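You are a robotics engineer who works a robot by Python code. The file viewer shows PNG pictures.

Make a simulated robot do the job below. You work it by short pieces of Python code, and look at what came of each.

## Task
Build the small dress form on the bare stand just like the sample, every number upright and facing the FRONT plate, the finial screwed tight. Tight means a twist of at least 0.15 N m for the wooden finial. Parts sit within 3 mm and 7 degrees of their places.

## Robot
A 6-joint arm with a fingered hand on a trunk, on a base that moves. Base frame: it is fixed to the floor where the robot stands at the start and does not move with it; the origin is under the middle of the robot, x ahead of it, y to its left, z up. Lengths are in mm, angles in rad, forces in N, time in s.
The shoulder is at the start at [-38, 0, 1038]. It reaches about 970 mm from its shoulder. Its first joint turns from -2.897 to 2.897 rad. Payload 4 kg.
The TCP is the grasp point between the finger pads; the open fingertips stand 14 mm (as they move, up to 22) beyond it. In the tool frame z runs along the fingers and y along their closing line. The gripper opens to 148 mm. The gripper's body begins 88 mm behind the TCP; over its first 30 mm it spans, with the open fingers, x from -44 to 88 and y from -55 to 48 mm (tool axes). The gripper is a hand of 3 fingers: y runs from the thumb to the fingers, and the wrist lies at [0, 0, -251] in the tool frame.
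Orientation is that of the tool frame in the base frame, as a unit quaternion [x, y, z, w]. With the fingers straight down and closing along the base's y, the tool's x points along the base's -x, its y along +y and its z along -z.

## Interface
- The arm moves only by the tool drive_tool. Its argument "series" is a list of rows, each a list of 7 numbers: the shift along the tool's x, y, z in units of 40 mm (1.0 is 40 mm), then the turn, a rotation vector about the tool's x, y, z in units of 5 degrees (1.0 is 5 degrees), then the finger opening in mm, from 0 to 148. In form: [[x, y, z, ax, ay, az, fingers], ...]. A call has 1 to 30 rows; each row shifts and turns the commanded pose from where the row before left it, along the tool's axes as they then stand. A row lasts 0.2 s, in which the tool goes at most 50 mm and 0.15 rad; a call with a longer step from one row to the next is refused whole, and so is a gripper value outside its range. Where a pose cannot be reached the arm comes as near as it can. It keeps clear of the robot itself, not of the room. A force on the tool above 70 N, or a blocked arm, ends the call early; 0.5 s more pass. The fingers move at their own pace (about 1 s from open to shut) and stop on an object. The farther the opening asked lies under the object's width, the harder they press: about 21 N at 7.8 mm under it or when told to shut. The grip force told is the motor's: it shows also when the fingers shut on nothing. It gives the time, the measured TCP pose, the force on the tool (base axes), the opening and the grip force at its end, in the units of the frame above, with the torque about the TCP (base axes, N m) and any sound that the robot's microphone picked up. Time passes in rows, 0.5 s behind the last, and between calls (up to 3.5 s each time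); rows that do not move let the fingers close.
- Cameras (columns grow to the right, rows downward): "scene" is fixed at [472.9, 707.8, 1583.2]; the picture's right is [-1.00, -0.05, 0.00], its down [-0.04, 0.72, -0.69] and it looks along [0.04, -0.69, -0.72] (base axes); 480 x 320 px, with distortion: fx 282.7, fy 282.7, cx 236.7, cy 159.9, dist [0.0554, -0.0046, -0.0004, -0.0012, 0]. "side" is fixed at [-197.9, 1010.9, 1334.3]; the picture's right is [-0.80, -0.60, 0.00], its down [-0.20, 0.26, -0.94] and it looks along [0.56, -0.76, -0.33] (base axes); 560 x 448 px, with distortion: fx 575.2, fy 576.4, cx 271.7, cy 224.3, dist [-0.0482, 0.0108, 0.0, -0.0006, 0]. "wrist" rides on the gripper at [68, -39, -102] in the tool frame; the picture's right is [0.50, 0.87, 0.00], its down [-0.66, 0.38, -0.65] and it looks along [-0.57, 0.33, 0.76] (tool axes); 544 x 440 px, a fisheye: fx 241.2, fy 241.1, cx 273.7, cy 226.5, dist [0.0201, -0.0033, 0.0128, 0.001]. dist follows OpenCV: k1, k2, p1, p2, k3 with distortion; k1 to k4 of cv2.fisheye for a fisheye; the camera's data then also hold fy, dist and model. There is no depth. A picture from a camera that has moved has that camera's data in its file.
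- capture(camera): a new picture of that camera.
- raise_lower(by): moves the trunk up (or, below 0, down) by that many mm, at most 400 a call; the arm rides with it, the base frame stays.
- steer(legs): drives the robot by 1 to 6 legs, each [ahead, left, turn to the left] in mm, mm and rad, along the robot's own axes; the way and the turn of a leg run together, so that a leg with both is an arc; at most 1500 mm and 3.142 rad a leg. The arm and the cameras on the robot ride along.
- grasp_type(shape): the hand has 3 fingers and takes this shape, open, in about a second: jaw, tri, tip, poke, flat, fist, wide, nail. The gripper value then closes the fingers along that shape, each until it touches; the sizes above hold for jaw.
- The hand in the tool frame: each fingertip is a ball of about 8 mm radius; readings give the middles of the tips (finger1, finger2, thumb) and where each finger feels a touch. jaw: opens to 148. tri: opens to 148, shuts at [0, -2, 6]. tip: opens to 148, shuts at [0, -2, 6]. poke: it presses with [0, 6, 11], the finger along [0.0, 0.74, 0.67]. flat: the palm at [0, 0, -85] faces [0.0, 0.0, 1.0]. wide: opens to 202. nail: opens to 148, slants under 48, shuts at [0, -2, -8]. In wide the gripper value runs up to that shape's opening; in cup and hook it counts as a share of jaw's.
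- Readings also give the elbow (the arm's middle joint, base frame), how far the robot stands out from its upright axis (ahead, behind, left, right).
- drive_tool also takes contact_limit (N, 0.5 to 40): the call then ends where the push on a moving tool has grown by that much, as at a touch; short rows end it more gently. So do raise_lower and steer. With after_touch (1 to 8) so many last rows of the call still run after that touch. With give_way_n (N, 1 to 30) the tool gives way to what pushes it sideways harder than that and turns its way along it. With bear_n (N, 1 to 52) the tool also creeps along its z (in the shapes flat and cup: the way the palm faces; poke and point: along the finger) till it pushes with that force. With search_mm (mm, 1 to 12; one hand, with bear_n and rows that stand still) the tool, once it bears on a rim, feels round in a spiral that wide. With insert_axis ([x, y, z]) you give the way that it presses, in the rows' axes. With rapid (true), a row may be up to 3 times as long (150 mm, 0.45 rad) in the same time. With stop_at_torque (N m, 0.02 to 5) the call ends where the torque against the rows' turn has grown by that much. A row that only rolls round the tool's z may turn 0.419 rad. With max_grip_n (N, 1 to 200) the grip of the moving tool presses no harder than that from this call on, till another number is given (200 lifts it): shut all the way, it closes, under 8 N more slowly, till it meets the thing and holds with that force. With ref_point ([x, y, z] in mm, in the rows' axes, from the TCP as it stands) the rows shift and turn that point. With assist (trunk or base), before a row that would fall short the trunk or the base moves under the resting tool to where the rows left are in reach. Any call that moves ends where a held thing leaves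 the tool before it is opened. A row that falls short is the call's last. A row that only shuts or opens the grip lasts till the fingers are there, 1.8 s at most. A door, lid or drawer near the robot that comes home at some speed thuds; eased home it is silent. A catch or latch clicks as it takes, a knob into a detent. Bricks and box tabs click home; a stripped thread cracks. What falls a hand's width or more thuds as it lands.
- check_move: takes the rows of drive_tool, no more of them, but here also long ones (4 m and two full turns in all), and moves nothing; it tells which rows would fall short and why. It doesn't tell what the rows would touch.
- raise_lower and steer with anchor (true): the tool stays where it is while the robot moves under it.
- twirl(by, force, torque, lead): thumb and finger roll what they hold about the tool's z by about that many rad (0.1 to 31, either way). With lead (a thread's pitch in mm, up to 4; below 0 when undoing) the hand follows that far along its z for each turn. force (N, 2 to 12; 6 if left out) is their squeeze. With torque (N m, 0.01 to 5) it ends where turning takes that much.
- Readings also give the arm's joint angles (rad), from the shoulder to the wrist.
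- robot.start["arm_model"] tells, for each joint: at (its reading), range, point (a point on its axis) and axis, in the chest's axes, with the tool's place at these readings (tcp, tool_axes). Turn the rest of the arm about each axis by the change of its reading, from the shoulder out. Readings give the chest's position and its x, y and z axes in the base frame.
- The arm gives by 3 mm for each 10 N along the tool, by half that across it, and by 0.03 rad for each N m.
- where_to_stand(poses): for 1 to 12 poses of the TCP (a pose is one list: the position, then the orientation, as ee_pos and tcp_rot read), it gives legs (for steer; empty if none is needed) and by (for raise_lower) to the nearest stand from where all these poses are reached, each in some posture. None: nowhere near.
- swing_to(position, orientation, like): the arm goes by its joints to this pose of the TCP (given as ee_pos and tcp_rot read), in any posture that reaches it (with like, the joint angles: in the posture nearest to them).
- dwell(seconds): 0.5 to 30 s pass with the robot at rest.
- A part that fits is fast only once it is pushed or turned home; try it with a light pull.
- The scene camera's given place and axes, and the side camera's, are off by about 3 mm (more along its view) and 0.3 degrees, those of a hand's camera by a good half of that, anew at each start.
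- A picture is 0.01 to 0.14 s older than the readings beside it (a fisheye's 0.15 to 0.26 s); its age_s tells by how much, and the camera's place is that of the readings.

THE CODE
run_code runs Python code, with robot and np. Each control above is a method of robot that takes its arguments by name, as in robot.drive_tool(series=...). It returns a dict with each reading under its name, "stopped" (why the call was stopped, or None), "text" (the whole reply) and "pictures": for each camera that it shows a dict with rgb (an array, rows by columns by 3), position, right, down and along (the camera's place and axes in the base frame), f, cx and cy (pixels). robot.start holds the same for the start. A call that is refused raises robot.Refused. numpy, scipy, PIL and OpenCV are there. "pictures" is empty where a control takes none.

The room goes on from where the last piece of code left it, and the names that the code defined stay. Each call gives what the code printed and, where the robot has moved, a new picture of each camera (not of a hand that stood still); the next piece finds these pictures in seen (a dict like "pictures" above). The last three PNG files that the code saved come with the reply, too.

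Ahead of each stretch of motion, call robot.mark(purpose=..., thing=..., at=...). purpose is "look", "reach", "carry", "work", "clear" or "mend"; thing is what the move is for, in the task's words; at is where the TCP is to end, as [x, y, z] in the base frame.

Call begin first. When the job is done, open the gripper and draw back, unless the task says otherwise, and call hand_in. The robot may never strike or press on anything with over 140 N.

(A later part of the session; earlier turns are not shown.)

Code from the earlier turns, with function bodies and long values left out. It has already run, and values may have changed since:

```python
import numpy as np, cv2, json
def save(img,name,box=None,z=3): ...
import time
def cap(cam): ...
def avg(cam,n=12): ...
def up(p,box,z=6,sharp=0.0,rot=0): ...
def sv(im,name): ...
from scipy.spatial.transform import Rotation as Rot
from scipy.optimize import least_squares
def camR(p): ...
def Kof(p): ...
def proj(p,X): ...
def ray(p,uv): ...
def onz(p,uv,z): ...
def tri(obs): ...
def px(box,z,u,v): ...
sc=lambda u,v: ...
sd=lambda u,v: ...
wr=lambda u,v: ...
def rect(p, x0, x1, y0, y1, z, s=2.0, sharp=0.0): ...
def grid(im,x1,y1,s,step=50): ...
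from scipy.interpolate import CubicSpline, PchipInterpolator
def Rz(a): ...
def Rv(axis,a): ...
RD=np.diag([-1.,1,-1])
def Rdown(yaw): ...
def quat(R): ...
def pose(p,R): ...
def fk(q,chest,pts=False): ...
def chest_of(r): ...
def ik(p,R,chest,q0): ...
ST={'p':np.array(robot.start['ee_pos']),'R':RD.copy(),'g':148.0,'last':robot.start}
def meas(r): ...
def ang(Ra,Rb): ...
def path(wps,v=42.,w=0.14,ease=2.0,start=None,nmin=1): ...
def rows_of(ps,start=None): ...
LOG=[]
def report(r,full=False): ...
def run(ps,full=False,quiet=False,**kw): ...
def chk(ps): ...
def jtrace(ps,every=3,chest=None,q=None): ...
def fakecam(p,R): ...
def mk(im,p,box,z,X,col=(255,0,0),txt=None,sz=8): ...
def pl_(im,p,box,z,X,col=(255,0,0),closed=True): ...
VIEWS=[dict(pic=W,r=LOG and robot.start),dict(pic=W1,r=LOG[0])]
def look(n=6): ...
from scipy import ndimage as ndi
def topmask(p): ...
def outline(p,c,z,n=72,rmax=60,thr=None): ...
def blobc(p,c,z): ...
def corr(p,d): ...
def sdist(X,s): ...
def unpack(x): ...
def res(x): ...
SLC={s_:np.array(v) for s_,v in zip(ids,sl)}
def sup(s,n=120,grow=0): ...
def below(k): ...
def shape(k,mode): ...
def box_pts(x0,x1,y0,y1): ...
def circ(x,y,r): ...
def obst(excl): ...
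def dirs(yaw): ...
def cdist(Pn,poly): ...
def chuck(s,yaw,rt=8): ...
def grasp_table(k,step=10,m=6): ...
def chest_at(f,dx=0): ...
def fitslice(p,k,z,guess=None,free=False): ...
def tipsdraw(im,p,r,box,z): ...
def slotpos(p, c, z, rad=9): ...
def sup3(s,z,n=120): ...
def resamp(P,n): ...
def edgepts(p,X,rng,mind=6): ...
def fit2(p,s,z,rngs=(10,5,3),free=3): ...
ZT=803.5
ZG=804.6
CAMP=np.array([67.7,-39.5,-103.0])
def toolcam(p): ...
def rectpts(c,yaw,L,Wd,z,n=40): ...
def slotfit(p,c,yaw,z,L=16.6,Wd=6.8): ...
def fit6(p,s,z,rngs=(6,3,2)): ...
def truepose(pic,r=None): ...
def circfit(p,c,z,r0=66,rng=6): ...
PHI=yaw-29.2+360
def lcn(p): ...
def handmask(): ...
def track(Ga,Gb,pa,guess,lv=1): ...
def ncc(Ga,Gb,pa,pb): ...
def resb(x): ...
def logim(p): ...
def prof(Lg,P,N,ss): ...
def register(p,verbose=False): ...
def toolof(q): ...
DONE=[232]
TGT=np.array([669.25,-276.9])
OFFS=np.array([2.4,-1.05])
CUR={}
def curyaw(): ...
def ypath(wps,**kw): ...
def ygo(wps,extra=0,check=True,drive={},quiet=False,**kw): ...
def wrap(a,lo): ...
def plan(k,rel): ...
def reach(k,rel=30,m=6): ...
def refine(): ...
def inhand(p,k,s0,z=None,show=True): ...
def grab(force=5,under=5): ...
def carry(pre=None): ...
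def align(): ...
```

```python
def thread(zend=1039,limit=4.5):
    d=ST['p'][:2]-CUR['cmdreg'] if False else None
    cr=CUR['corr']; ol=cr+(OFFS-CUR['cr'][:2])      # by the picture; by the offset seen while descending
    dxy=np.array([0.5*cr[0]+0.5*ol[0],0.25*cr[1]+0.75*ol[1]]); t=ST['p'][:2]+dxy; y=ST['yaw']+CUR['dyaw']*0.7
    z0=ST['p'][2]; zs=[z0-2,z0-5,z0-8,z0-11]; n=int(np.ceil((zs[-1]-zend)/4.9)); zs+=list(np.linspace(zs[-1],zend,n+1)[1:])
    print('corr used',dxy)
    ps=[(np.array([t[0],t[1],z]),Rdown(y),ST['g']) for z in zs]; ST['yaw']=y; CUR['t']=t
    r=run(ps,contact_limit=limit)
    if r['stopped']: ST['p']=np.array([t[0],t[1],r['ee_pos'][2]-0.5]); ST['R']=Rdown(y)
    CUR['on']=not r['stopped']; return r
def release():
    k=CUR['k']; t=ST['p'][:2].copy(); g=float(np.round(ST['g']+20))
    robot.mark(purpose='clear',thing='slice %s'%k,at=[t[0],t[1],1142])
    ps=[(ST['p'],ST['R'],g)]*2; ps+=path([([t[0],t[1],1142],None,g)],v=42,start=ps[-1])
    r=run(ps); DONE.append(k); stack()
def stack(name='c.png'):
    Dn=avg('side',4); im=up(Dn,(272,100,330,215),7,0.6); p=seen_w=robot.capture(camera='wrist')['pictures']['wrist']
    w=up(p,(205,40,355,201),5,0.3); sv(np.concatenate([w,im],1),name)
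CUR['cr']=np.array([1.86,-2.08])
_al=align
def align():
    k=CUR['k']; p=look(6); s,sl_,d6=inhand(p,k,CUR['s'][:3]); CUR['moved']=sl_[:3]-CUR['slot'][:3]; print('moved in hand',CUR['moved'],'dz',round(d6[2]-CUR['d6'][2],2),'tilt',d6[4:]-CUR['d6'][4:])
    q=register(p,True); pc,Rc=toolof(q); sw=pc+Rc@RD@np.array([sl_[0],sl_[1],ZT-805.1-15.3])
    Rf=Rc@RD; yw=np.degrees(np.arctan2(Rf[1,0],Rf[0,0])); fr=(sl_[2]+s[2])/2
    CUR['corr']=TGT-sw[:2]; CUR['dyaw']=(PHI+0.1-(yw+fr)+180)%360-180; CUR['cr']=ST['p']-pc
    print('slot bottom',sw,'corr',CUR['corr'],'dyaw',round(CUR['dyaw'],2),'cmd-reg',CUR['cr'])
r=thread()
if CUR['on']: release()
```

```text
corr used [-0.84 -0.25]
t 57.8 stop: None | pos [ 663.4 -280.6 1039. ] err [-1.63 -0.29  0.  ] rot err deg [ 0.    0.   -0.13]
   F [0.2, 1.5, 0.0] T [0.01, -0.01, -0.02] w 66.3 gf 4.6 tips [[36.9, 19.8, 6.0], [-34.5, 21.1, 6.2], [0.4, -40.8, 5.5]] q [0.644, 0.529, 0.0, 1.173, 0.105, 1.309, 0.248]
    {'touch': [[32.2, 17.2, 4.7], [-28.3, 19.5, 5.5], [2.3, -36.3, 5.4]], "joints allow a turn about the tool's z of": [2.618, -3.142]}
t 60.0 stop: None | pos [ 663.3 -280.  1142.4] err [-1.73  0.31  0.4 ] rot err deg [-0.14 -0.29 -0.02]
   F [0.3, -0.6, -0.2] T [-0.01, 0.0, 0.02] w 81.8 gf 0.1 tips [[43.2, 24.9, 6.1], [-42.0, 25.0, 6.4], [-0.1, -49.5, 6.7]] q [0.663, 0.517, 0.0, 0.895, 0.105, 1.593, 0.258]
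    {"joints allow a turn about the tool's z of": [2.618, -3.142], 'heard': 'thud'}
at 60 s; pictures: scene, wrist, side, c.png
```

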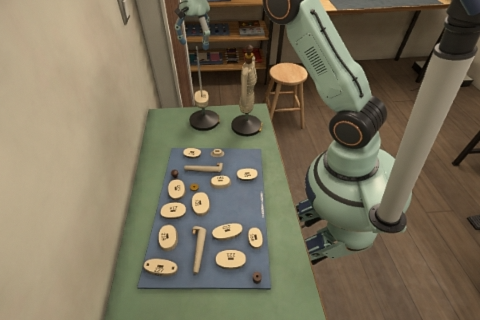

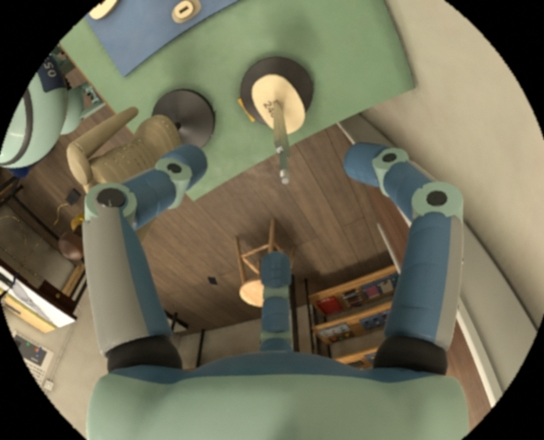

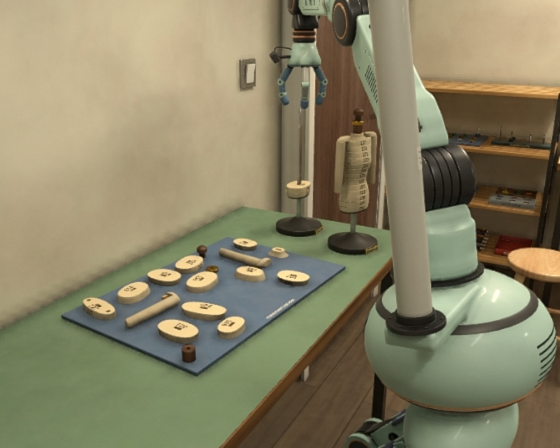

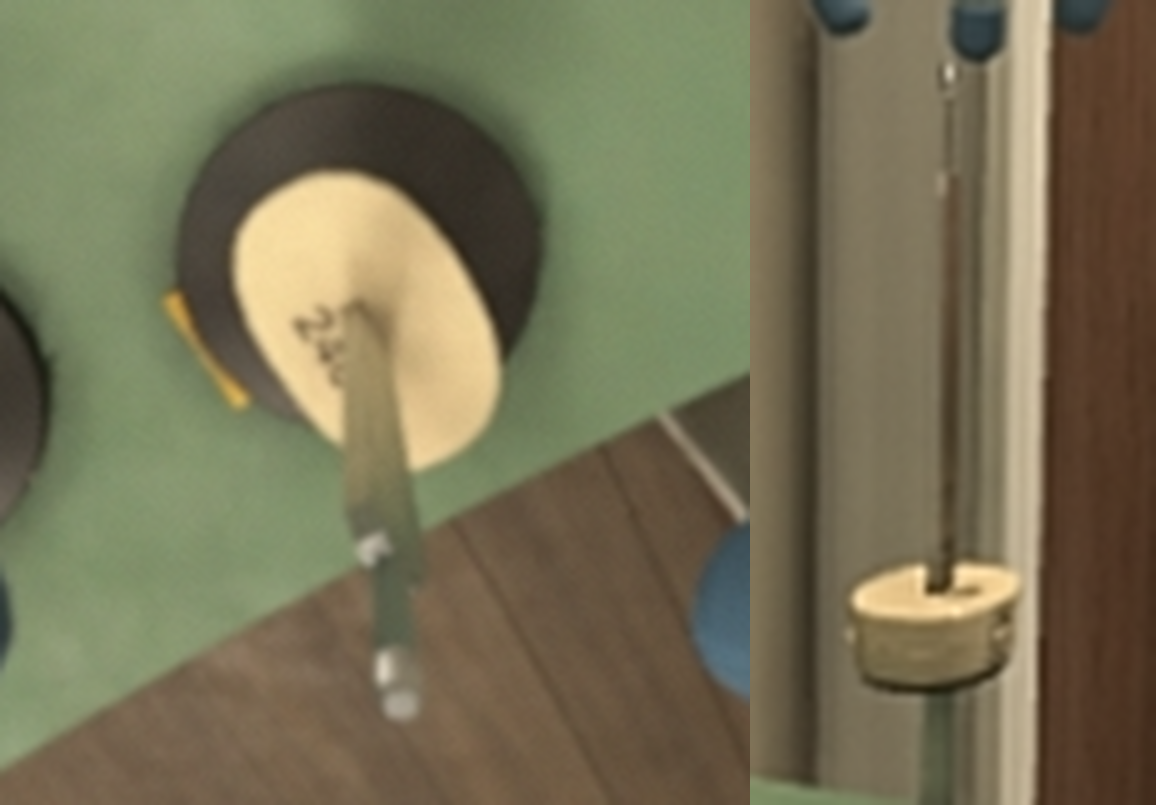

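```python
TGT=np.array([669.25,-276.55])
def reach(k,rel=30,m=5,yaw=None):
    c,r_,yw=plan(k,rel); yaw=yw if yaw is None else yaw; g=2*(r_+m-8); CUR.clear(); CUR.update(k=k,rel=rel,g=g,r=r_)
    print(k,c,r_,yaw); p0=ST['p']; y0=ST['yaw']; a=np.array([655,-190.]); 
    robot.mark(purpose='reach',thing='slice %d'%k,at=[c[0],c[1],ZG])
    mid=0.45*a+0.55*c
    r=ygo([([*a,1135],y0+0.15*(yaw-y0),None),([*mid,990],y0+0.6*(yaw-y0),g),([*c,855],yaw-0.03*(yaw-y0),g),([*c,828],yaw,g)],extra=1,w=8.4)
    return refine()
reach(238)
```

```text
238 [626.56 175.98] 42.734710352776574 43.73979681429671
t 65.3 stop: None | pos [624.7 177.  827.5] err [-1.86  1.02 -0.5 ] rot err deg [ 0.04 -0.11  0.05]
   F [0.0, 0.5, -0.3] T [0.04, 0.0, -0.03] w 79.0 gf 0.0 tips [[41.6, 23.9, 5.4], [-41.0, 22.7, 6.8], [0.2, -47.8, 6.4]] q [-0.251, 0.485, 0.0, 1.925, -0.079, 0.567, -2.018]
    {"joints allow a turn about the tool's z of": [4.887, -0.873]}
fit [619.89 173.33  14.13] 0.28 120 shift [-0.53 -1.14  0.39] size [-0.18 -0.38]
at 65 s; pictures: scene, wrist, side, a.png
```

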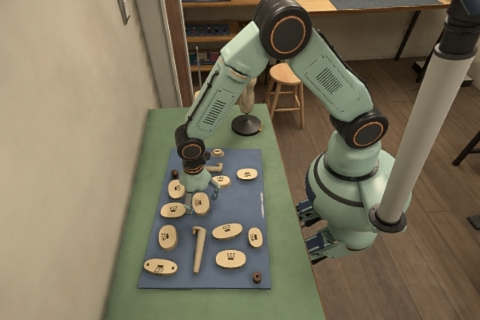

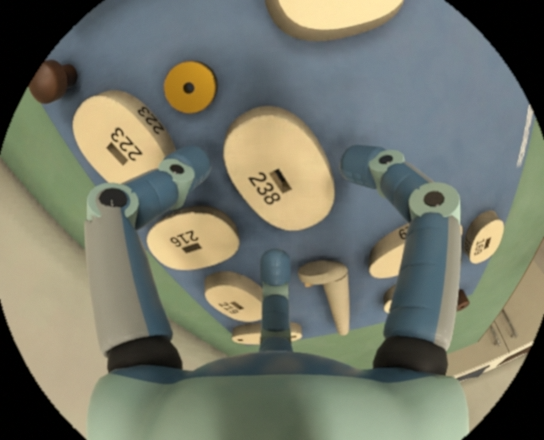

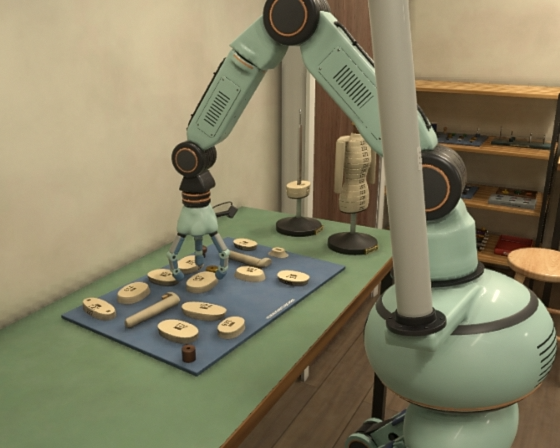

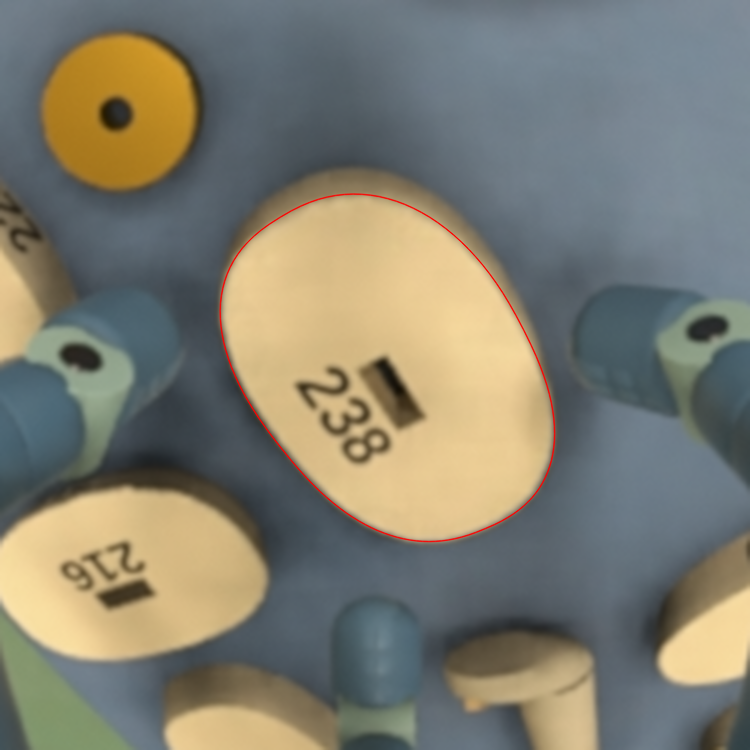

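```python
def grab(force=5,under=8.5):
    k=CUR['k']; assert CUR['ok']; SLC[k][:3]=CUR['fit'][:3]
    c,r_,yaw=plan(k,CUR['rel']); yaw=ST['yaw']+((yaw-ST['yaw']+180)%360-180); g=CUR['g']; w=2*(r_-8)
    ps,y=ypath([([*c,818],yaw,g),([*c,ZG],yaw,g)],v=12); ST['yaw']=y
    ps+=[(ps[-1][0],ps[-1][1],x) for x in (w+4.5,w+0.5,w-4,w-under,w-under,w-under)]
    r=run(ps,max_grip_n=force)
    p=look(4); s0=np.r_[Rz(-yaw)[:2,:2]@(SLC[k][:2]-c),SLC[k][2]-yaw]
    CUR['s'],CUR['slot'],CUR['d6']=inhand(p,k,s0)
    CUR['held']=len(r.get('touch',[]))==3 and r['grasp_force']>3.5 and abs(CUR['slot'][3]-16.6)<0.6 and abs(r['gripper_width']-(w-3))<3.5
    print('held',CUR['held'])
grab()
if CUR['held']: carry()
```

```text
t 67.9 stop: None | pos [624.6 175.3 805.9] err [-1.42  0.42  1.3 ] rot err deg [-0.06 -0.15  0.18]
   F [0.3, 0.5, 0.4] T [0.02, -0.02, 0.0] w 65.0 gf 4.8 tips [[34.2, 20.0, 5.6], [-33.4, 19.1, 5.8], [0.2, -40.2, 6.1]] q [-0.246, 0.531, 0.0, 1.927, -0.086, 0.518, -2.023]
    {'mean force': [0.19, 0.14, 0.21], 'touch': [[29.9, 16.7, 6.0], [-27.9, 19.0, 5.9], [3.2, -34.7, 6.9]], "joints allow a turn about the tool's z of": [5.061, -0.873]}
in hand [ -7.67   1.99 -29.95  42.04  27.62] 0.28 117 | 6dof [ -3.97 -28.5    0.98  -2.19] | slot [ -6.37   1.39 -29.4   16.64   6.61] off [1.43 0.13]
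held True
t 73.7 stop: None | pos [ 666.5 -277.9 1141.6] err [0.7  2.56 0.6 ] rot err deg [ 0.   -0.36  0.27]
   F [-0.5, 0.2, -0.2] T [-0.01, 0.01, -0.01] w 64.7 gf 4.6 tips [[34.7, 20.5, 5.4], [-33.9, 19.8, 4.9], [0.2, -40.2, 6.1]] q [0.658, 0.52, 0.0, 0.894, 0.105, 1.59, 0.25]
    {'touch': [[30.4, 17.2, 5.9], [-27.8, 19.0, 6.6], [2.3, -33.8, 5.9]], "joints allow a turn about the tool's z of": [2.618, -3.142]}
27 rows
in hand [ -8.12   2.5  -29.65  41.86  27.48] 0.35 115 | 6dof [ -4.25 -28.8    0.98  -1.57] | slot [ -7.08   1.86 -29.34  16.51   6.57] off [ 1.22 -0.05]
moved in hand [-0.72  0.47  0.06] dz -0.29 tilt [0.   0.62]
   reg 1201 75 [-2.58 -0.12 -1.53 -0.07  0.15  0.07] sd [0.08 0.07 0.06]
slot bottom [ 670.45 -274.01 1125.13] corr [-1.2  -2.54] dyaw -0.33 cmd-reg [ 2.07 -3.47 -1.01]
at 74 s; pictures: scene, wrist, side, b.png
```

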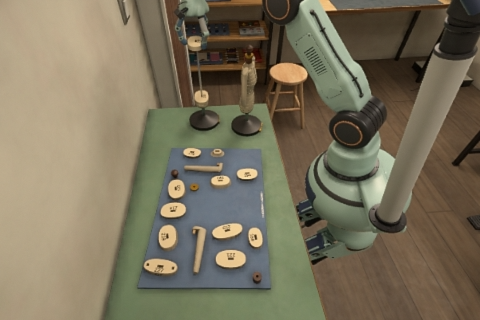

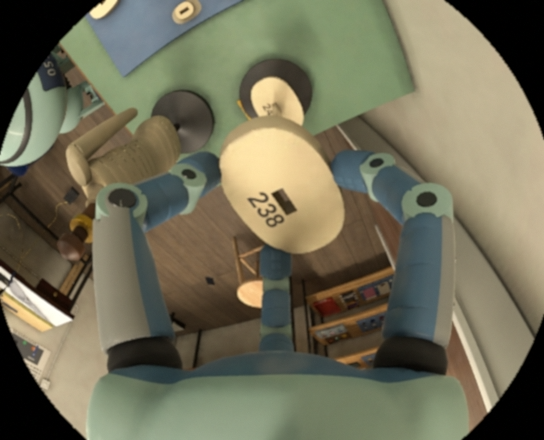

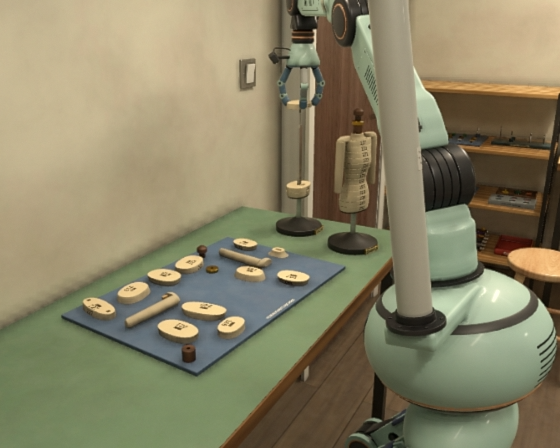

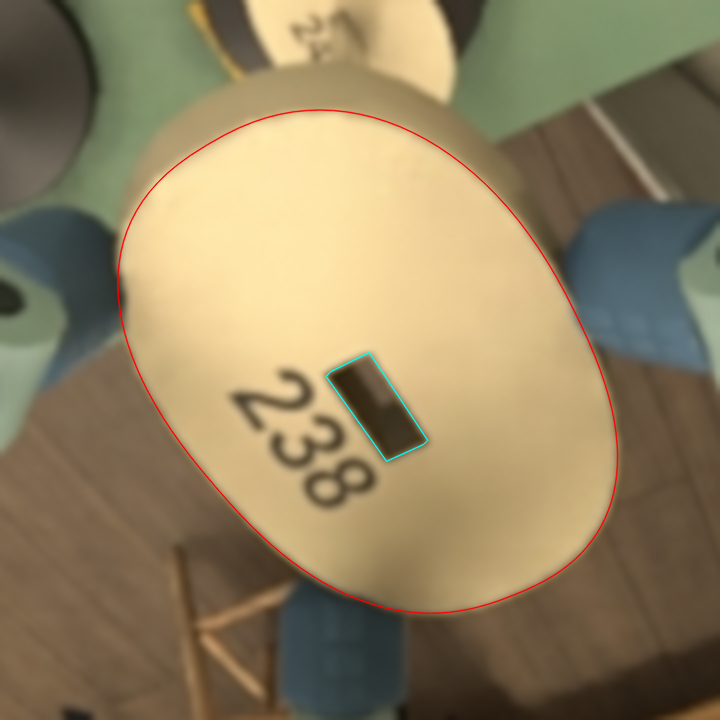

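```python
TGT=np.array([669.25,-276.8])
def zfix(sl_,d6):
    z0=ZT-805.1; z=z0+0.6*(d6[2]+2.0); cam=RD@CAMP
    return cam[:2]+(sl_[:2]-cam[:2])*(cam[2]-z)/(cam[2]-z0),z
def align(p=None):
    k=CUR['k']; p=p or look(6); s,sl_,d6=inhand(p,k,CUR['s'][:3]); CUR['moved']=sl_[:3]-CUR['slot'][:3]; print('moved in hand',CUR['moved'],'dz',round(d6[2]-CUR['d6'][2],2),'tilt',d6[4:]-CUR['d6'][4:])
    xy,z=zfix(sl_,d6); q=register(p,True); pc,Rc=toolof(q); sw=pc+Rc@RD@np.array([*xy,z-15.3])
    Rf=Rc@RD; yw=np.degrees(np.arctan2(Rf[1,0],Rf[0,0])); fr=(sl_[2]+s[2])/2
    CUR['corr']=TGT-sw[:2]; CUR['dyaw']=(PHI+0.1-(yw+fr)+180)%360-180; CUR['cr']=ST['p']-pc
    CUR['fine']=np.abs(CUR['moved'][:2]).max()<1.5 and abs(d6[2]-CUR['d6'][2])<1.5 and np.abs(d6[4:]-CUR['d6'][4:]).max()<2 and np.abs(CUR['corr']).max()<4 and abs(CUR['dyaw'])<2.5
    print('slot bottom',sw,'corr',CUR['corr'],'dyaw',round(CUR['dyaw'],2),'cmd-reg',CUR['cr'],'fine',CUR['fine'])
def thread(zend=1039,limit=4.5):
    cr=CUR['corr']; ol=cr+(OFFS-CUR['cr'][:2])
    dxy=np.array([0.4*cr[0]+0.6*ol[0],0.1*cr[1]+0.9*ol[1]]); t=ST['p'][:2]+dxy; y=ST['yaw']+CUR['dyaw']*0.7
    z0=ST['p'][2]; zs=[z0-2,z0-5,z0-8,z0-11]; n=int(np.ceil((zs[-1]-zend)/4.9)); zs+=list(np.linspace(zs[-1],zend,n+1)[1:])
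    print('corr used',dxy)
    ps=[(np.array([t[0],t[1],z]),Rdown(y),ST['g']) for z in zs]; ST['yaw']=y; CUR['t']=t
    r=run(ps,contact_limit=limit)
    if r['stopped']: ST['p']=np.array([t[0],t[1],r['ee_pos'][2]-0.5]); ST['R']=Rdown(y)
    CUR['on']=not r['stopped']
    if CUR['on']:
        p=look(3); pc,Rc=toolof(register(p)); T=toolcam(p); s=fit2(T,np.r_[CUR['s']],ZT-805.1,(4,2))[0]
        print('at the bottom: cmd-reg',ST['p']-pc,'slice shift in hand',s[:3]-CUR['s'][:3])
    return r
align(VIEWS[-1]['pic'])
r=thread()
if CUR['on']: release()
```

```text
in hand [ -8.12   2.5  -29.65  41.86  27.48] 0.35 115 | 6dof [ -4.25 -28.8    0.98  -1.57] | slot [ -7.08   1.86 -29.34  16.51   6.57] off [ 1.22 -0.05]
moved in hand [-0.72  0.47  0.06] dz -0.29 tilt [0.   0.62]
   reg 1201 75 [-2.58 -0.12 -1.53 -0.07  0.15  0.07] sd [0.08 0.07 0.06]
slot bottom [ 670.17 -274.91 1123.77] corr [-0.92 -1.89] dyaw -0.33 cmd-reg [ 2.07 -3.47 -1.01] fine True
corr used [-0.73  0.28]
t 78.7 stop: None | pos [ 663.5 -279.7 1039.6] err [-1.57  0.48  0.6 ] rot err deg [ 0.   -0.36  0.03]
   F [0.2, -0.7, -0.2] T [0.0, -0.01, -0.01] w 63.8 gf 4.8 tips [[36.6, 20.4, 6.0], [-33.3, 19.8, 6.1], [0.2, -40.2, 6.1]] q [0.642, 0.522, 0.0, 1.182, 0.106, 1.3, 0.243]
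    {'touch': [[31.4, 17.4, 7.0], [-26.1, 19.9, 6.0], [2.2, -34.5, 7.1]], "joints allow a turn about the tool's z of": [2.618, -3.142]}
at the bottom: cmd-reg [ 3.51 -1.14 -2.87] slice shift in hand [-0.93  0.43  0.32]
t 81.0 stop: None | pos [ 662.6 -280.2 1143.8] err [-2.47 -0.02  1.8 ] rot err deg [-0.1  -0.4   0.03]
   F [0.1, 0.1, 0.4] T [-0.01, 0.0, 0.01] w 81.1 gf 0.1 tips [[41.5, 24.8, 6.4], [-42.0, 24.7, 6.5], [-0.1, -48.1, 5.7]] q [0.665, 0.513, 0.0, 0.897, 0.106, 1.592, 0.251]
    {"joints allow a turn about the tool's z of": [2.618, -3.142], 'heard': 'thud'}
at 81 s; pictures: scene, wrist, side, b.png, c.png
```

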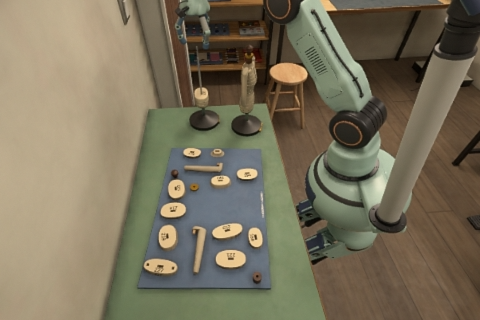

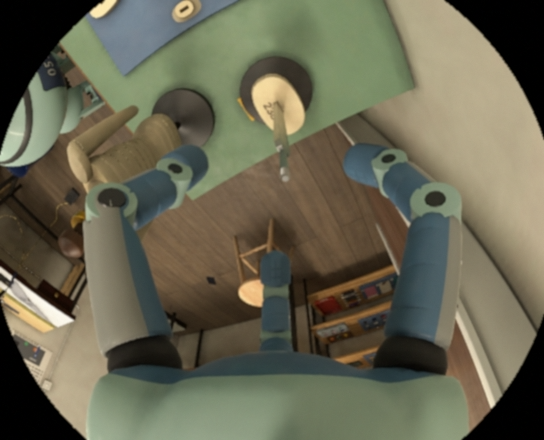

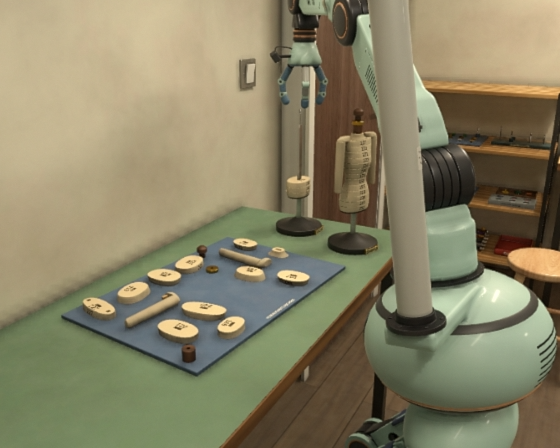

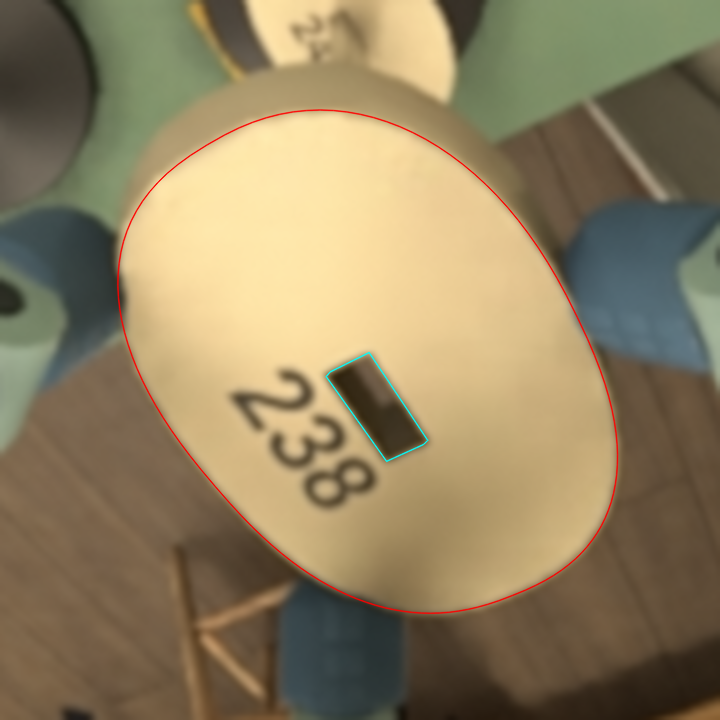

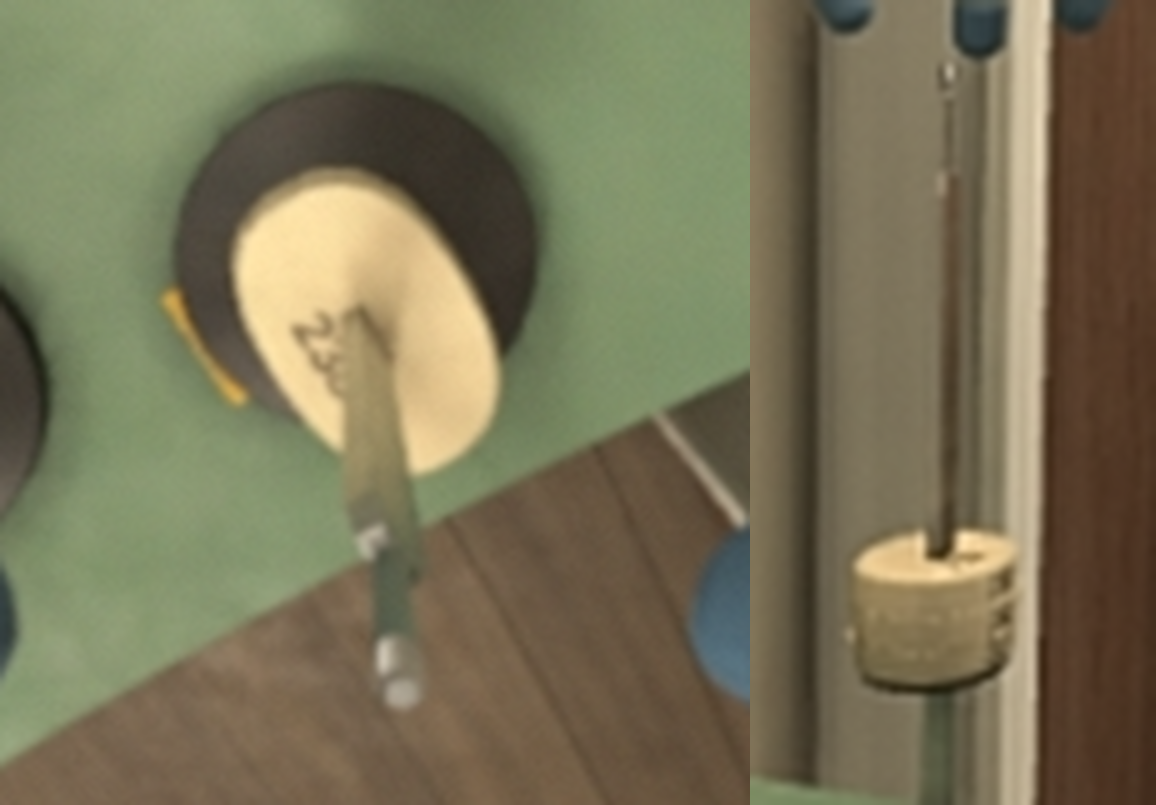

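```python
reach(219)
```

```text
219 [707.77 302.36] 40.44275407399357 44.98741085769893
t 86.2 stop: None | pos [705.7 303.7 827.4] err [-2.07  1.34 -0.6 ] rot err deg [-0.12 -0.3   0.15]
   F [-0.2, -0.2, 0.1] T [-0.02, -0.02, 0.0] w 74.7 gf 0.1 tips [[38.5, 23.1, 6.0], [-38.6, 22.6, 6.5], [0.6, -46.6, 5.7]] q [-0.431, 0.724, 0.0, 1.435, -0.103, 0.829, -1.859]
    {"joints allow a turn about the tool's z of": [4.887, -1.047]}
fit [699.65 299.49  15.28] 0.19 120 shift [-2.51 -1.36  0.3 ] size [-0.03 -0.23]
at 86 s; pictures: scene, wrist, side, a.png
```

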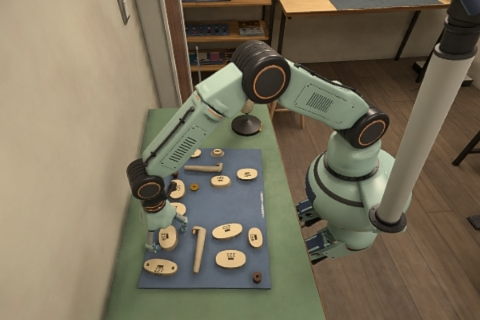

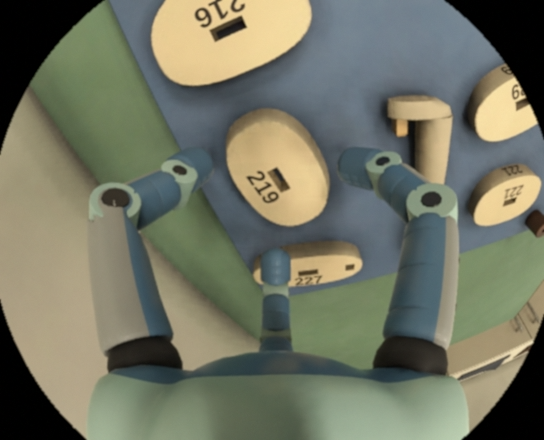

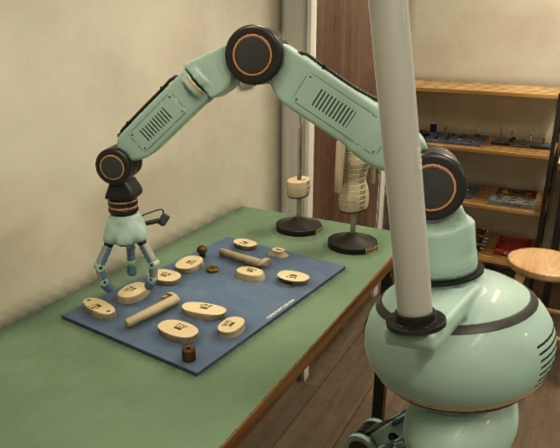

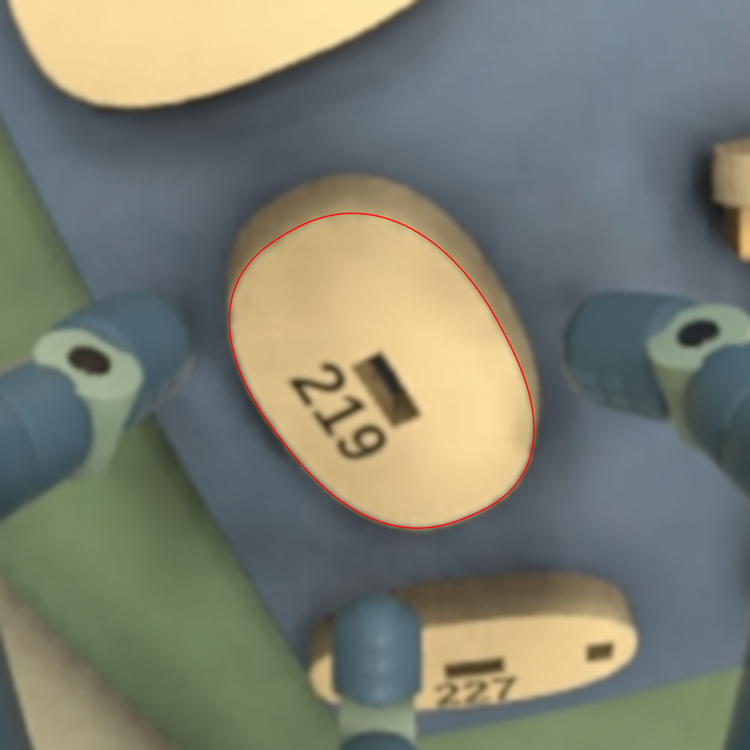

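```python
PA1=VIEWS[-1]['pic']
def grab(force=5,under=8.5,zg=None):
    k=CUR['k']; assert CUR['ok']; SLC[k][:3]=CUR['fit'][:3]
    c0,r_,yaw=plan(k,CUR['rel']); yaw=ST['yaw']+((yaw-ST['yaw']+180)%360-180); g=CUR['g']; w=2*(r_-8)
    c=c0+0.8*(ST['p']-toolof(CUR['pic'])[0])[:2]
    ps,y=ypath([([*c,818],yaw,g),([*c,zg or ZG],yaw,g)],v=12); ST['yaw']=y
    ps+=[(ps[-1][0],ps[-1][1],x) for x in (w+4.5,w+0.5,w-4,w-under,w-under,w-under)]
    r=run(ps,max_grip_n=force)
    p=look(4); s0=np.r_[Rz(-yaw)[:2,:2]@(SLC[k][:2]-c0),SLC[k][2]-yaw]
    CUR['s'],CUR['slot'],CUR['d6']=inhand(p,k,s0)
    CUR['held']=len(r.get('touch',[]))==3 and r['grasp_force']>3.5 and abs(CUR['slot'][3]-16.6)<0.6 and abs(r['gripper_width']-(w-3))<3.5
    print('held',CUR['held'])
grab()
if CUR['held']: carry()
```

```text
t 88.8 stop: None | pos [707.1 300.8 805.9] err [-1.24  1.45  1.3 ] rot err deg [-0.18 -0.45  0.26]
   F [0.4, 0.4, 0.5] T [0.02, 0.02, 0.02] w 60.8 gf 5.0 tips [[33.3, 19.2, 6.2], [-33.6, 18.4, 5.6], [-0.1, -38.5, 6.2]] q [-0.421, 0.761, 0.0, 1.436, -0.105, 0.787, -1.873]
    {'mean force': [0.14, 0.15, 0.16], 'touch': [[28.3, 14.9, 7.1], [-26.5, 17.6, 6.8], [3.3, -32.6, 7.2]], "joints allow a turn about the tool's z of": [4.887, -1.047]}
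in hand [ -6.06   1.86 -29.71  38.01  25.42] 0.18 120 | 6dof [ -2.81 -28.9    1.07  -0.81] | slot [ -5.6    1.54 -29.29  16.74   6.7 ] off [ 0.55 -0.05]
held True
t 94.9 stop: None | pos [ 662.4 -277.8 1141.3] err [-3.9  2.3  0.3] rot err deg [-0.07 -0.15  0.08]
   F [0.3, -1.0, -0.1] T [-0.02, 0.01, 0.01] w 61.1 gf 5.3 tips [[33.3, 19.2, 6.2], [-32.2, 19.2, 5.6], [0.0, -37.5, 4.7]] q [0.661, 0.515, 0.0, 0.902, 0.105, 1.588, 0.251]
    {'touch': [[28.8, 15.6, 7.3], [-25.5, 18.3, 7.2], [3.1, -32.8, 7.4]], "joints allow a turn about the tool's z of": [2.618, -3.142]}
28 rows
in hand [ -6.56   1.93 -29.32  37.71  25.33] 0.3 120 | 6dof [ -2.77 -29.28   0.66   0.16] | slot [ -6.24   1.73 -29.39  16.6    6.64] off [ 0.37 -0.02]
moved in hand [-0.64  0.19 -0.09] dz 0.04 tilt [-0.41  0.98]
   reg 1207 73 [-1.11  0.29 -1.05  0.01  0.12  0.26] sd [0.09 0.07 0.06]
slot bottom [ 667.56 -275.93 1124.25] corr [ 1.69 -0.87] dyaw -0.15 cmd-reg [ 4.6  -1.93 -0.61] fine True
at 95 s; pictures: scene, wrist, side, b.png
```

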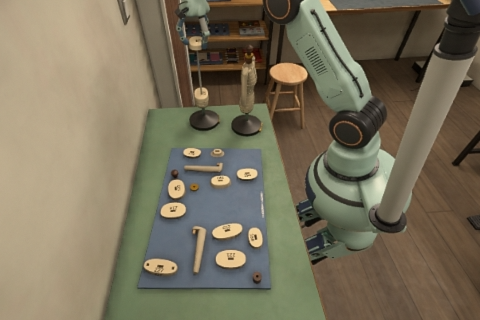

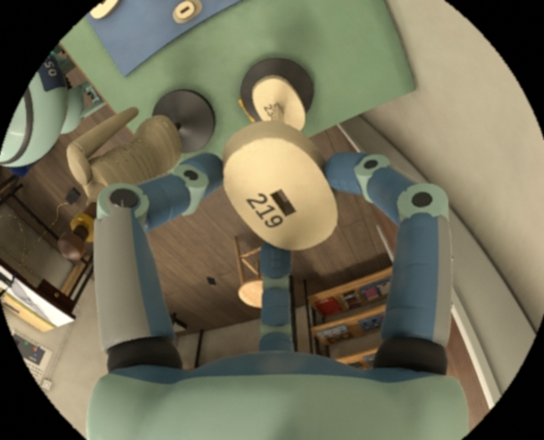

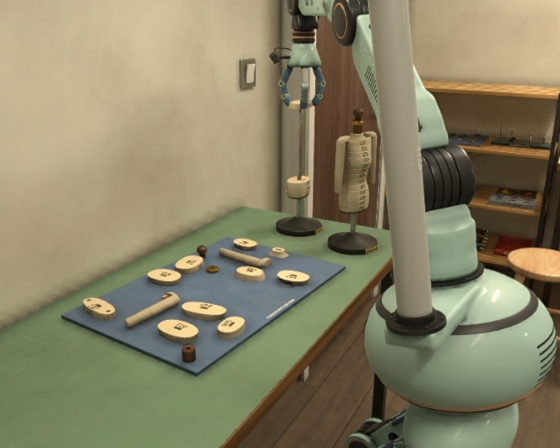

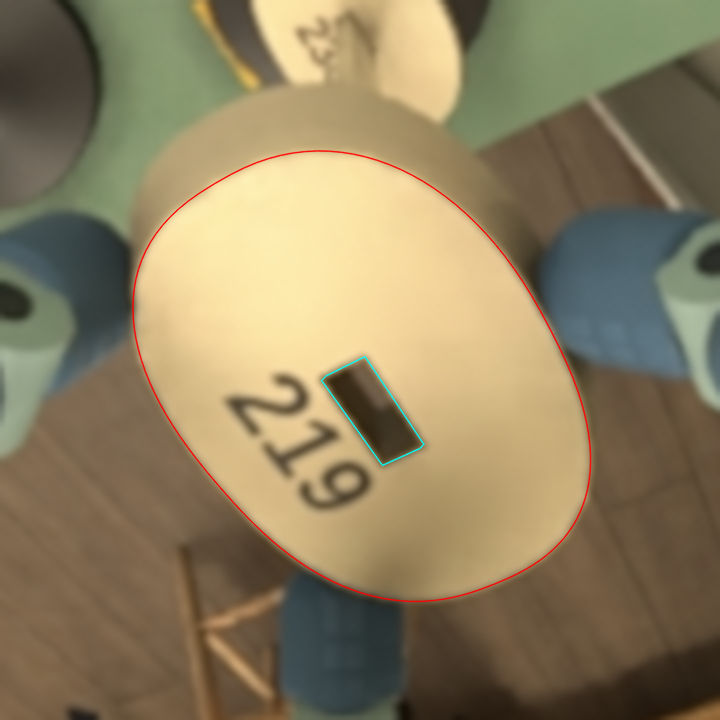

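```python
for r in LOG[-16:]:
    pf,_=fk(np.array(r['joint angles']),chest_of(r)); print(r['time_s'],r['ee_pos'],pf,r['chest position'],r['robot x, y, heading'],r['chest axes'][0])
print(ST['p'], robot.check_move(series=[[0,0,0,0,0,0,ST['g']]])['text'])
print([ST['p']+ST['R']@np.array(t) for t in ST['last']['fingertips']])
```

```text
35.5 [664.3, -277.9, 1109.4] [ 665.07 -278.56 1109.53] [135.9, 59.9, 1079.2] [199.6, 58.8, 0.003] [0.9858, 0.0026, -0.1682]
39.0 [664.8, -279.0, 1039.4] [ 665.17 -278.36 1039.06] [135.9, 59.9, 1079.2] [199.6, 58.8, 0.003] [0.9858, 0.0026, -0.1682]
41.3 [663.5, -277.3, 1142.2] [ 664.45 -277.63 1142.48] [135.8, 59.9, 1079.2] [199.6, 58.8, 0.003] [0.9858, 0.0026, -0.1682]
44.9 [491.0, 150.7, 828.8] [491.13 151.67 829.33] [135.8, 59.8, 1079.2] [199.6, 58.8, 0.003] [0.9858, 0.0026, -0.1681]
47.9 [490.9, 153.3, 805.1] [490.63 153.28 804.94] [135.8, 59.9, 1079.2] [199.6, 58.8, 0.003] [0.9858, 0.0026, -0.1681]
52.7 [666.0, -280.4, 1142.9] [ 666.36 -279.79 1143.01] [135.9, 59.7, 1079.2] [199.6, 58.8, 0.003] [0.9857, 0.0027, -0.1682]
57.8 [663.4, -280.6, 1039.0] [ 664.45 -279.78 1039.17] [135.8, 60.1, 1079.2] [199.6, 58.8, 0.003] [0.9858, 0.0027, -0.1682]
60.0 [663.3, -280.0, 1142.4] [ 664.21 -279.65 1143.22] [135.9, 59.8, 1079.2] [199.6, 58.8, 0.003] [0.9857, 0.0026, -0.1682]
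65.3 [624.7, 177.0, 827.5] [625.61 177.23 827.95] [135.7, 59.8, 1079.2] [199.6, 58.8, 0.003] [0.9858, 0.0027, -0.168]
67.9 [624.6, 175.3, 805.9] [625.51 175.5  805.57] [135.8, 59.9, 1079.2] [199.6, 58.8, 0.003] [0.9858, 0.0026, -0.1681]
73.7 [666.5, -277.9, 1141.6] [ 666.72 -278.17 1141.45] [135.9, 59.7, 1079.2] [199.6, 58.8, 0.003] [0.9857, 0.0026, -0.1682]
78.7 [663.5, -279.7, 1039.6] [ 665.1  -278.66 1040.15] [135.9, 59.9, 1079.2] [199.6, 58.8, 0.003] [0.9857, 0.0026, -0.1682]
81.0 [662.6, -280.2, 1143.8] [ 663.4  -279.87 1145.09] [135.8, 59.9, 1079.2] [199.6, 58.8, 0.003] [0.9858, 0.0026, -0.1682]
86.2 [705.7, 303.7, 827.4] [705.84 304.84 827.95] [135.7, 59.9, 1079.2] [199.6, 58.8, 0.003] [0.9858, 0.0026, -0.168]
88.8 [707.1, 300.8, 805.9] [708.04 301.07 805.32] [135.8, 59.9, 1079.2] [199.6, 58.8, 0.003] [0.9858, 0.0026, -0.1681]
94.9 [662.4, -277.8, 1141.3] [ 664.51 -278.48 1141.95] [135.8, 59.9, 1079.2] [199.6, 58.8, 0.003] [0.9858, 0.0026, -0.1682]
[ 666.3 -280.1 1141. ] every row is in reach
fingertips at the last pose, as now bent (base frame): [[702.0, -274.0, 1135.0], [651.0, -314.0, 1135.0], [641.0, -250.0, 1136.0]]
[array([ 704.34, -274.59, 1134.8 ]), array([ 652.86, -315.1 , 1135.4 ]), array([ 643.1 , -250.63, 1136.3 ])]
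at 95 s; pictures: scene, wrist, side
```

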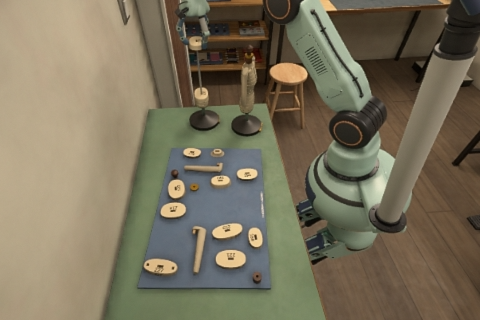

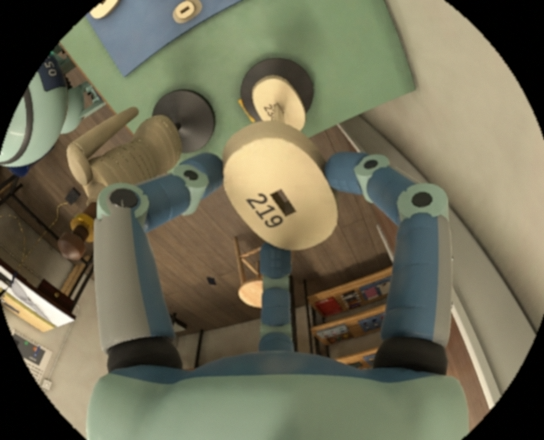

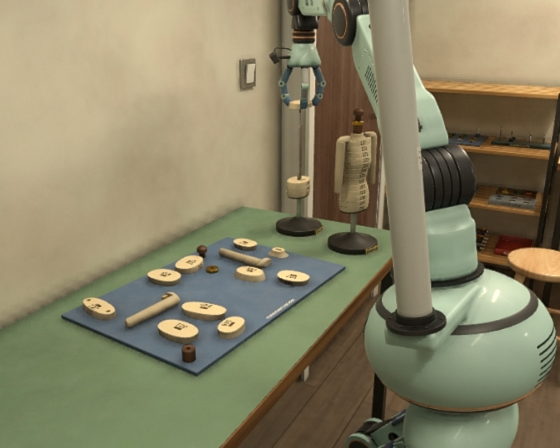

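```python
def sync(verbose=True):
    rng=np.random.default_rng(1); Q=[]; g=float(ST['g']); key='fingertips at the last pose, as now bent (base frame)'
    for i in range(14):
        sh=rng.uniform(-1,1,3)*([2,2,2] if i%2 else [300,300,300]); rz=[0,120,-120,60,-60][i%5]
        a=robot.check_move(series=[[*(sh/40).tolist(),0,0,0,g],[0,0,0,0,0,rz/5,g]])
        if key in a: Q.append((sh,Rz(rz),np.array(a[key])))
    tp=np.array(ST['last']['fingertips']); p0,R0=ST['p'],ST['R']
    def f(x):
        R=Rot.from_rotvec(x[3:6]/300).as_matrix()@R0; t_=tp+x[6:].reshape(3,3)
        return np.r_[np.concatenate([(p0+x[:3]+(sh+t_@Rr.T)@R.T-o).ravel() for sh,Rr,o in Q])/0.3,x[6:]/0.6]
    so=least_squares(f,np.zeros(15)); x=so.x
    if verbose: print('sync',len(Q),x[:3],np.degrees(x[3:6]/300),'rms',round(float(np.std(so.fun[:-9])*0.3),2))
    return p0+x[:3],Rot.from_rotvec(x[3:6]/300).as_matrix()@R0
t0=time.time(); ps_,Rs_=sync(); print(time.time()-t0)
```

```text
sync 14 [-1.92  0.63 -0.11] [-0.07 -0.17  0.01] rms 0.28
5.6453728675842285
at 95 s; pictures: scene, wrist, side
```

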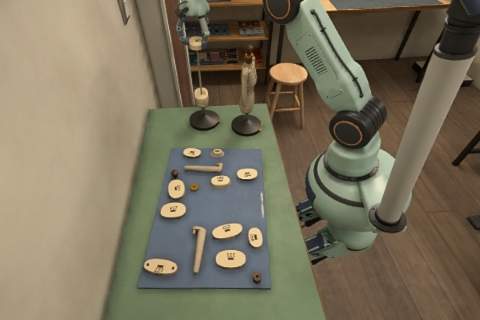

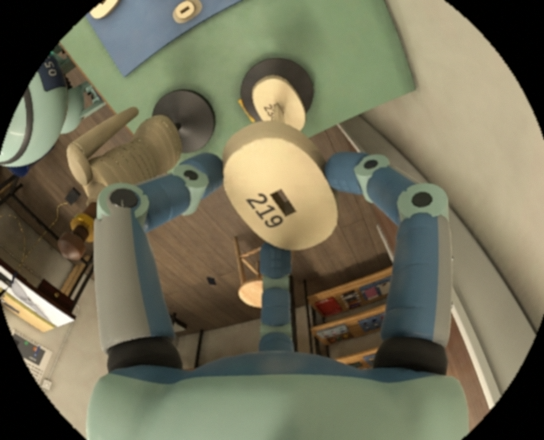

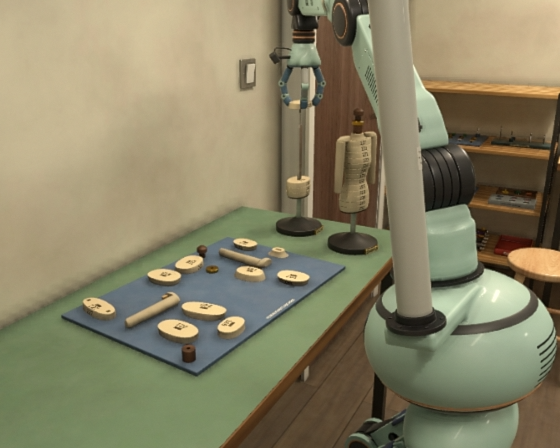

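```python
def dosync():
    p,R=sync(); ST['p'],ST['R']=p,R
CUR['cr']=CUR['cr']+ps_-ST['p']; ST['p'],ST['R']=ps_,Rs_
OFFS=np.array([2.6,-0.9]); _align=align
def align(p=None): dosync(); _align(p)
def thread(zend=1039,limit=4.5):
    cr=CUR['corr']; ol=cr+(OFFS-CUR['cr'][:2])
    dxy=np.array([0.7*cr[0]+0.3*ol[0],0.3*cr[1]+0.7*ol[1]]); t=ST['p'][:2]+dxy; y=ST['yaw']+CUR['dyaw']*0.7
    z0=ST['p'][2]; zs=[z0-2,z0-5,z0-8,z0-11]; n=int(np.ceil((zs[-1]-zend)/4.9)); zs+=list(np.linspace(zs[-1],zend,n+1)[1:])
    print('corr used',dxy,'cmd-reg',CUR['cr'])
    ps=[(np.array([t[0],t[1],z]),Rdown(y),ST['g']) for z in zs]; ST['yaw']=y; CUR['t']=t
    r=run(ps,contact_limit=limit); dosync()
    CUR['on']=not r['stopped']
    if CUR['on']:
        p=look(3); pc,Rc=toolof(register(p)); T=toolcam(p); s=fit2(T,np.r_[CUR['s']],ZT-805.1,(4,2))[0]
        print('at the bottom: cmd-reg',ST['p']-pc,'slice shift in hand',s[:3]-CUR['s'][:3])
    return r
r=thread()
if CUR['on']: release()
```

```text
corr used [ 1.67 -0.59] cmd-reg [ 2.68 -1.3  -0.72]
t 99.9 stop: None | pos [ 664.6 -280.  1038.8] err [-1.44  0.06 -0.2 ] rot err deg [-0.07 -0.15  0.34]
   F [0.6, -0.5, -1.1] T [-0.03, -0.01, -0.02] w 60.4 gf 5.6 tips [[33.4, 18.4, 5.5], [-32.4, 18.5, 4.4], [-0.7, -38.6, 6.3]] q [0.642, 0.527, 0.0, 1.176, 0.106, 1.302, 0.241]
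    {'touch': [[27.6, 15.2, 7.1], [-25.8, 17.7, 5.7], [3.0, -33.2, 7.5]], "joints allow a turn about the tool's z of": [2.618, -3.142]}
sync 14 [ 0.12 -0.11 -0.37] [0.01 0.04 0.02] rms 0.26
at the bottom: cmd-reg [ 3.56 -0.77 -1.06] slice shift in hand [-0.58 -0.36 -0.29]
t 102.1 stop: None | pos [ 663.4 -277.5 1142.1] err [-2.76  2.67  0.1 ] rot err deg [-0.19 -0.22  0.17]
   F [0.2, -0.1, 0.1] T [0.01, -0.02, -0.01] w 75.5 gf 0.0 tips [[40.3, 23.0, 6.4], [-40.6, 23.0, 6.3], [0.0, -45.8, 6.5]] q [0.66, 0.513, 0.0, 0.902, 0.105, 1.588, 0.253]
    {"joints allow a turn about the tool's z of": [2.618, -3.142]}
at 102 s; pictures: scene, wrist, side, c.png
```

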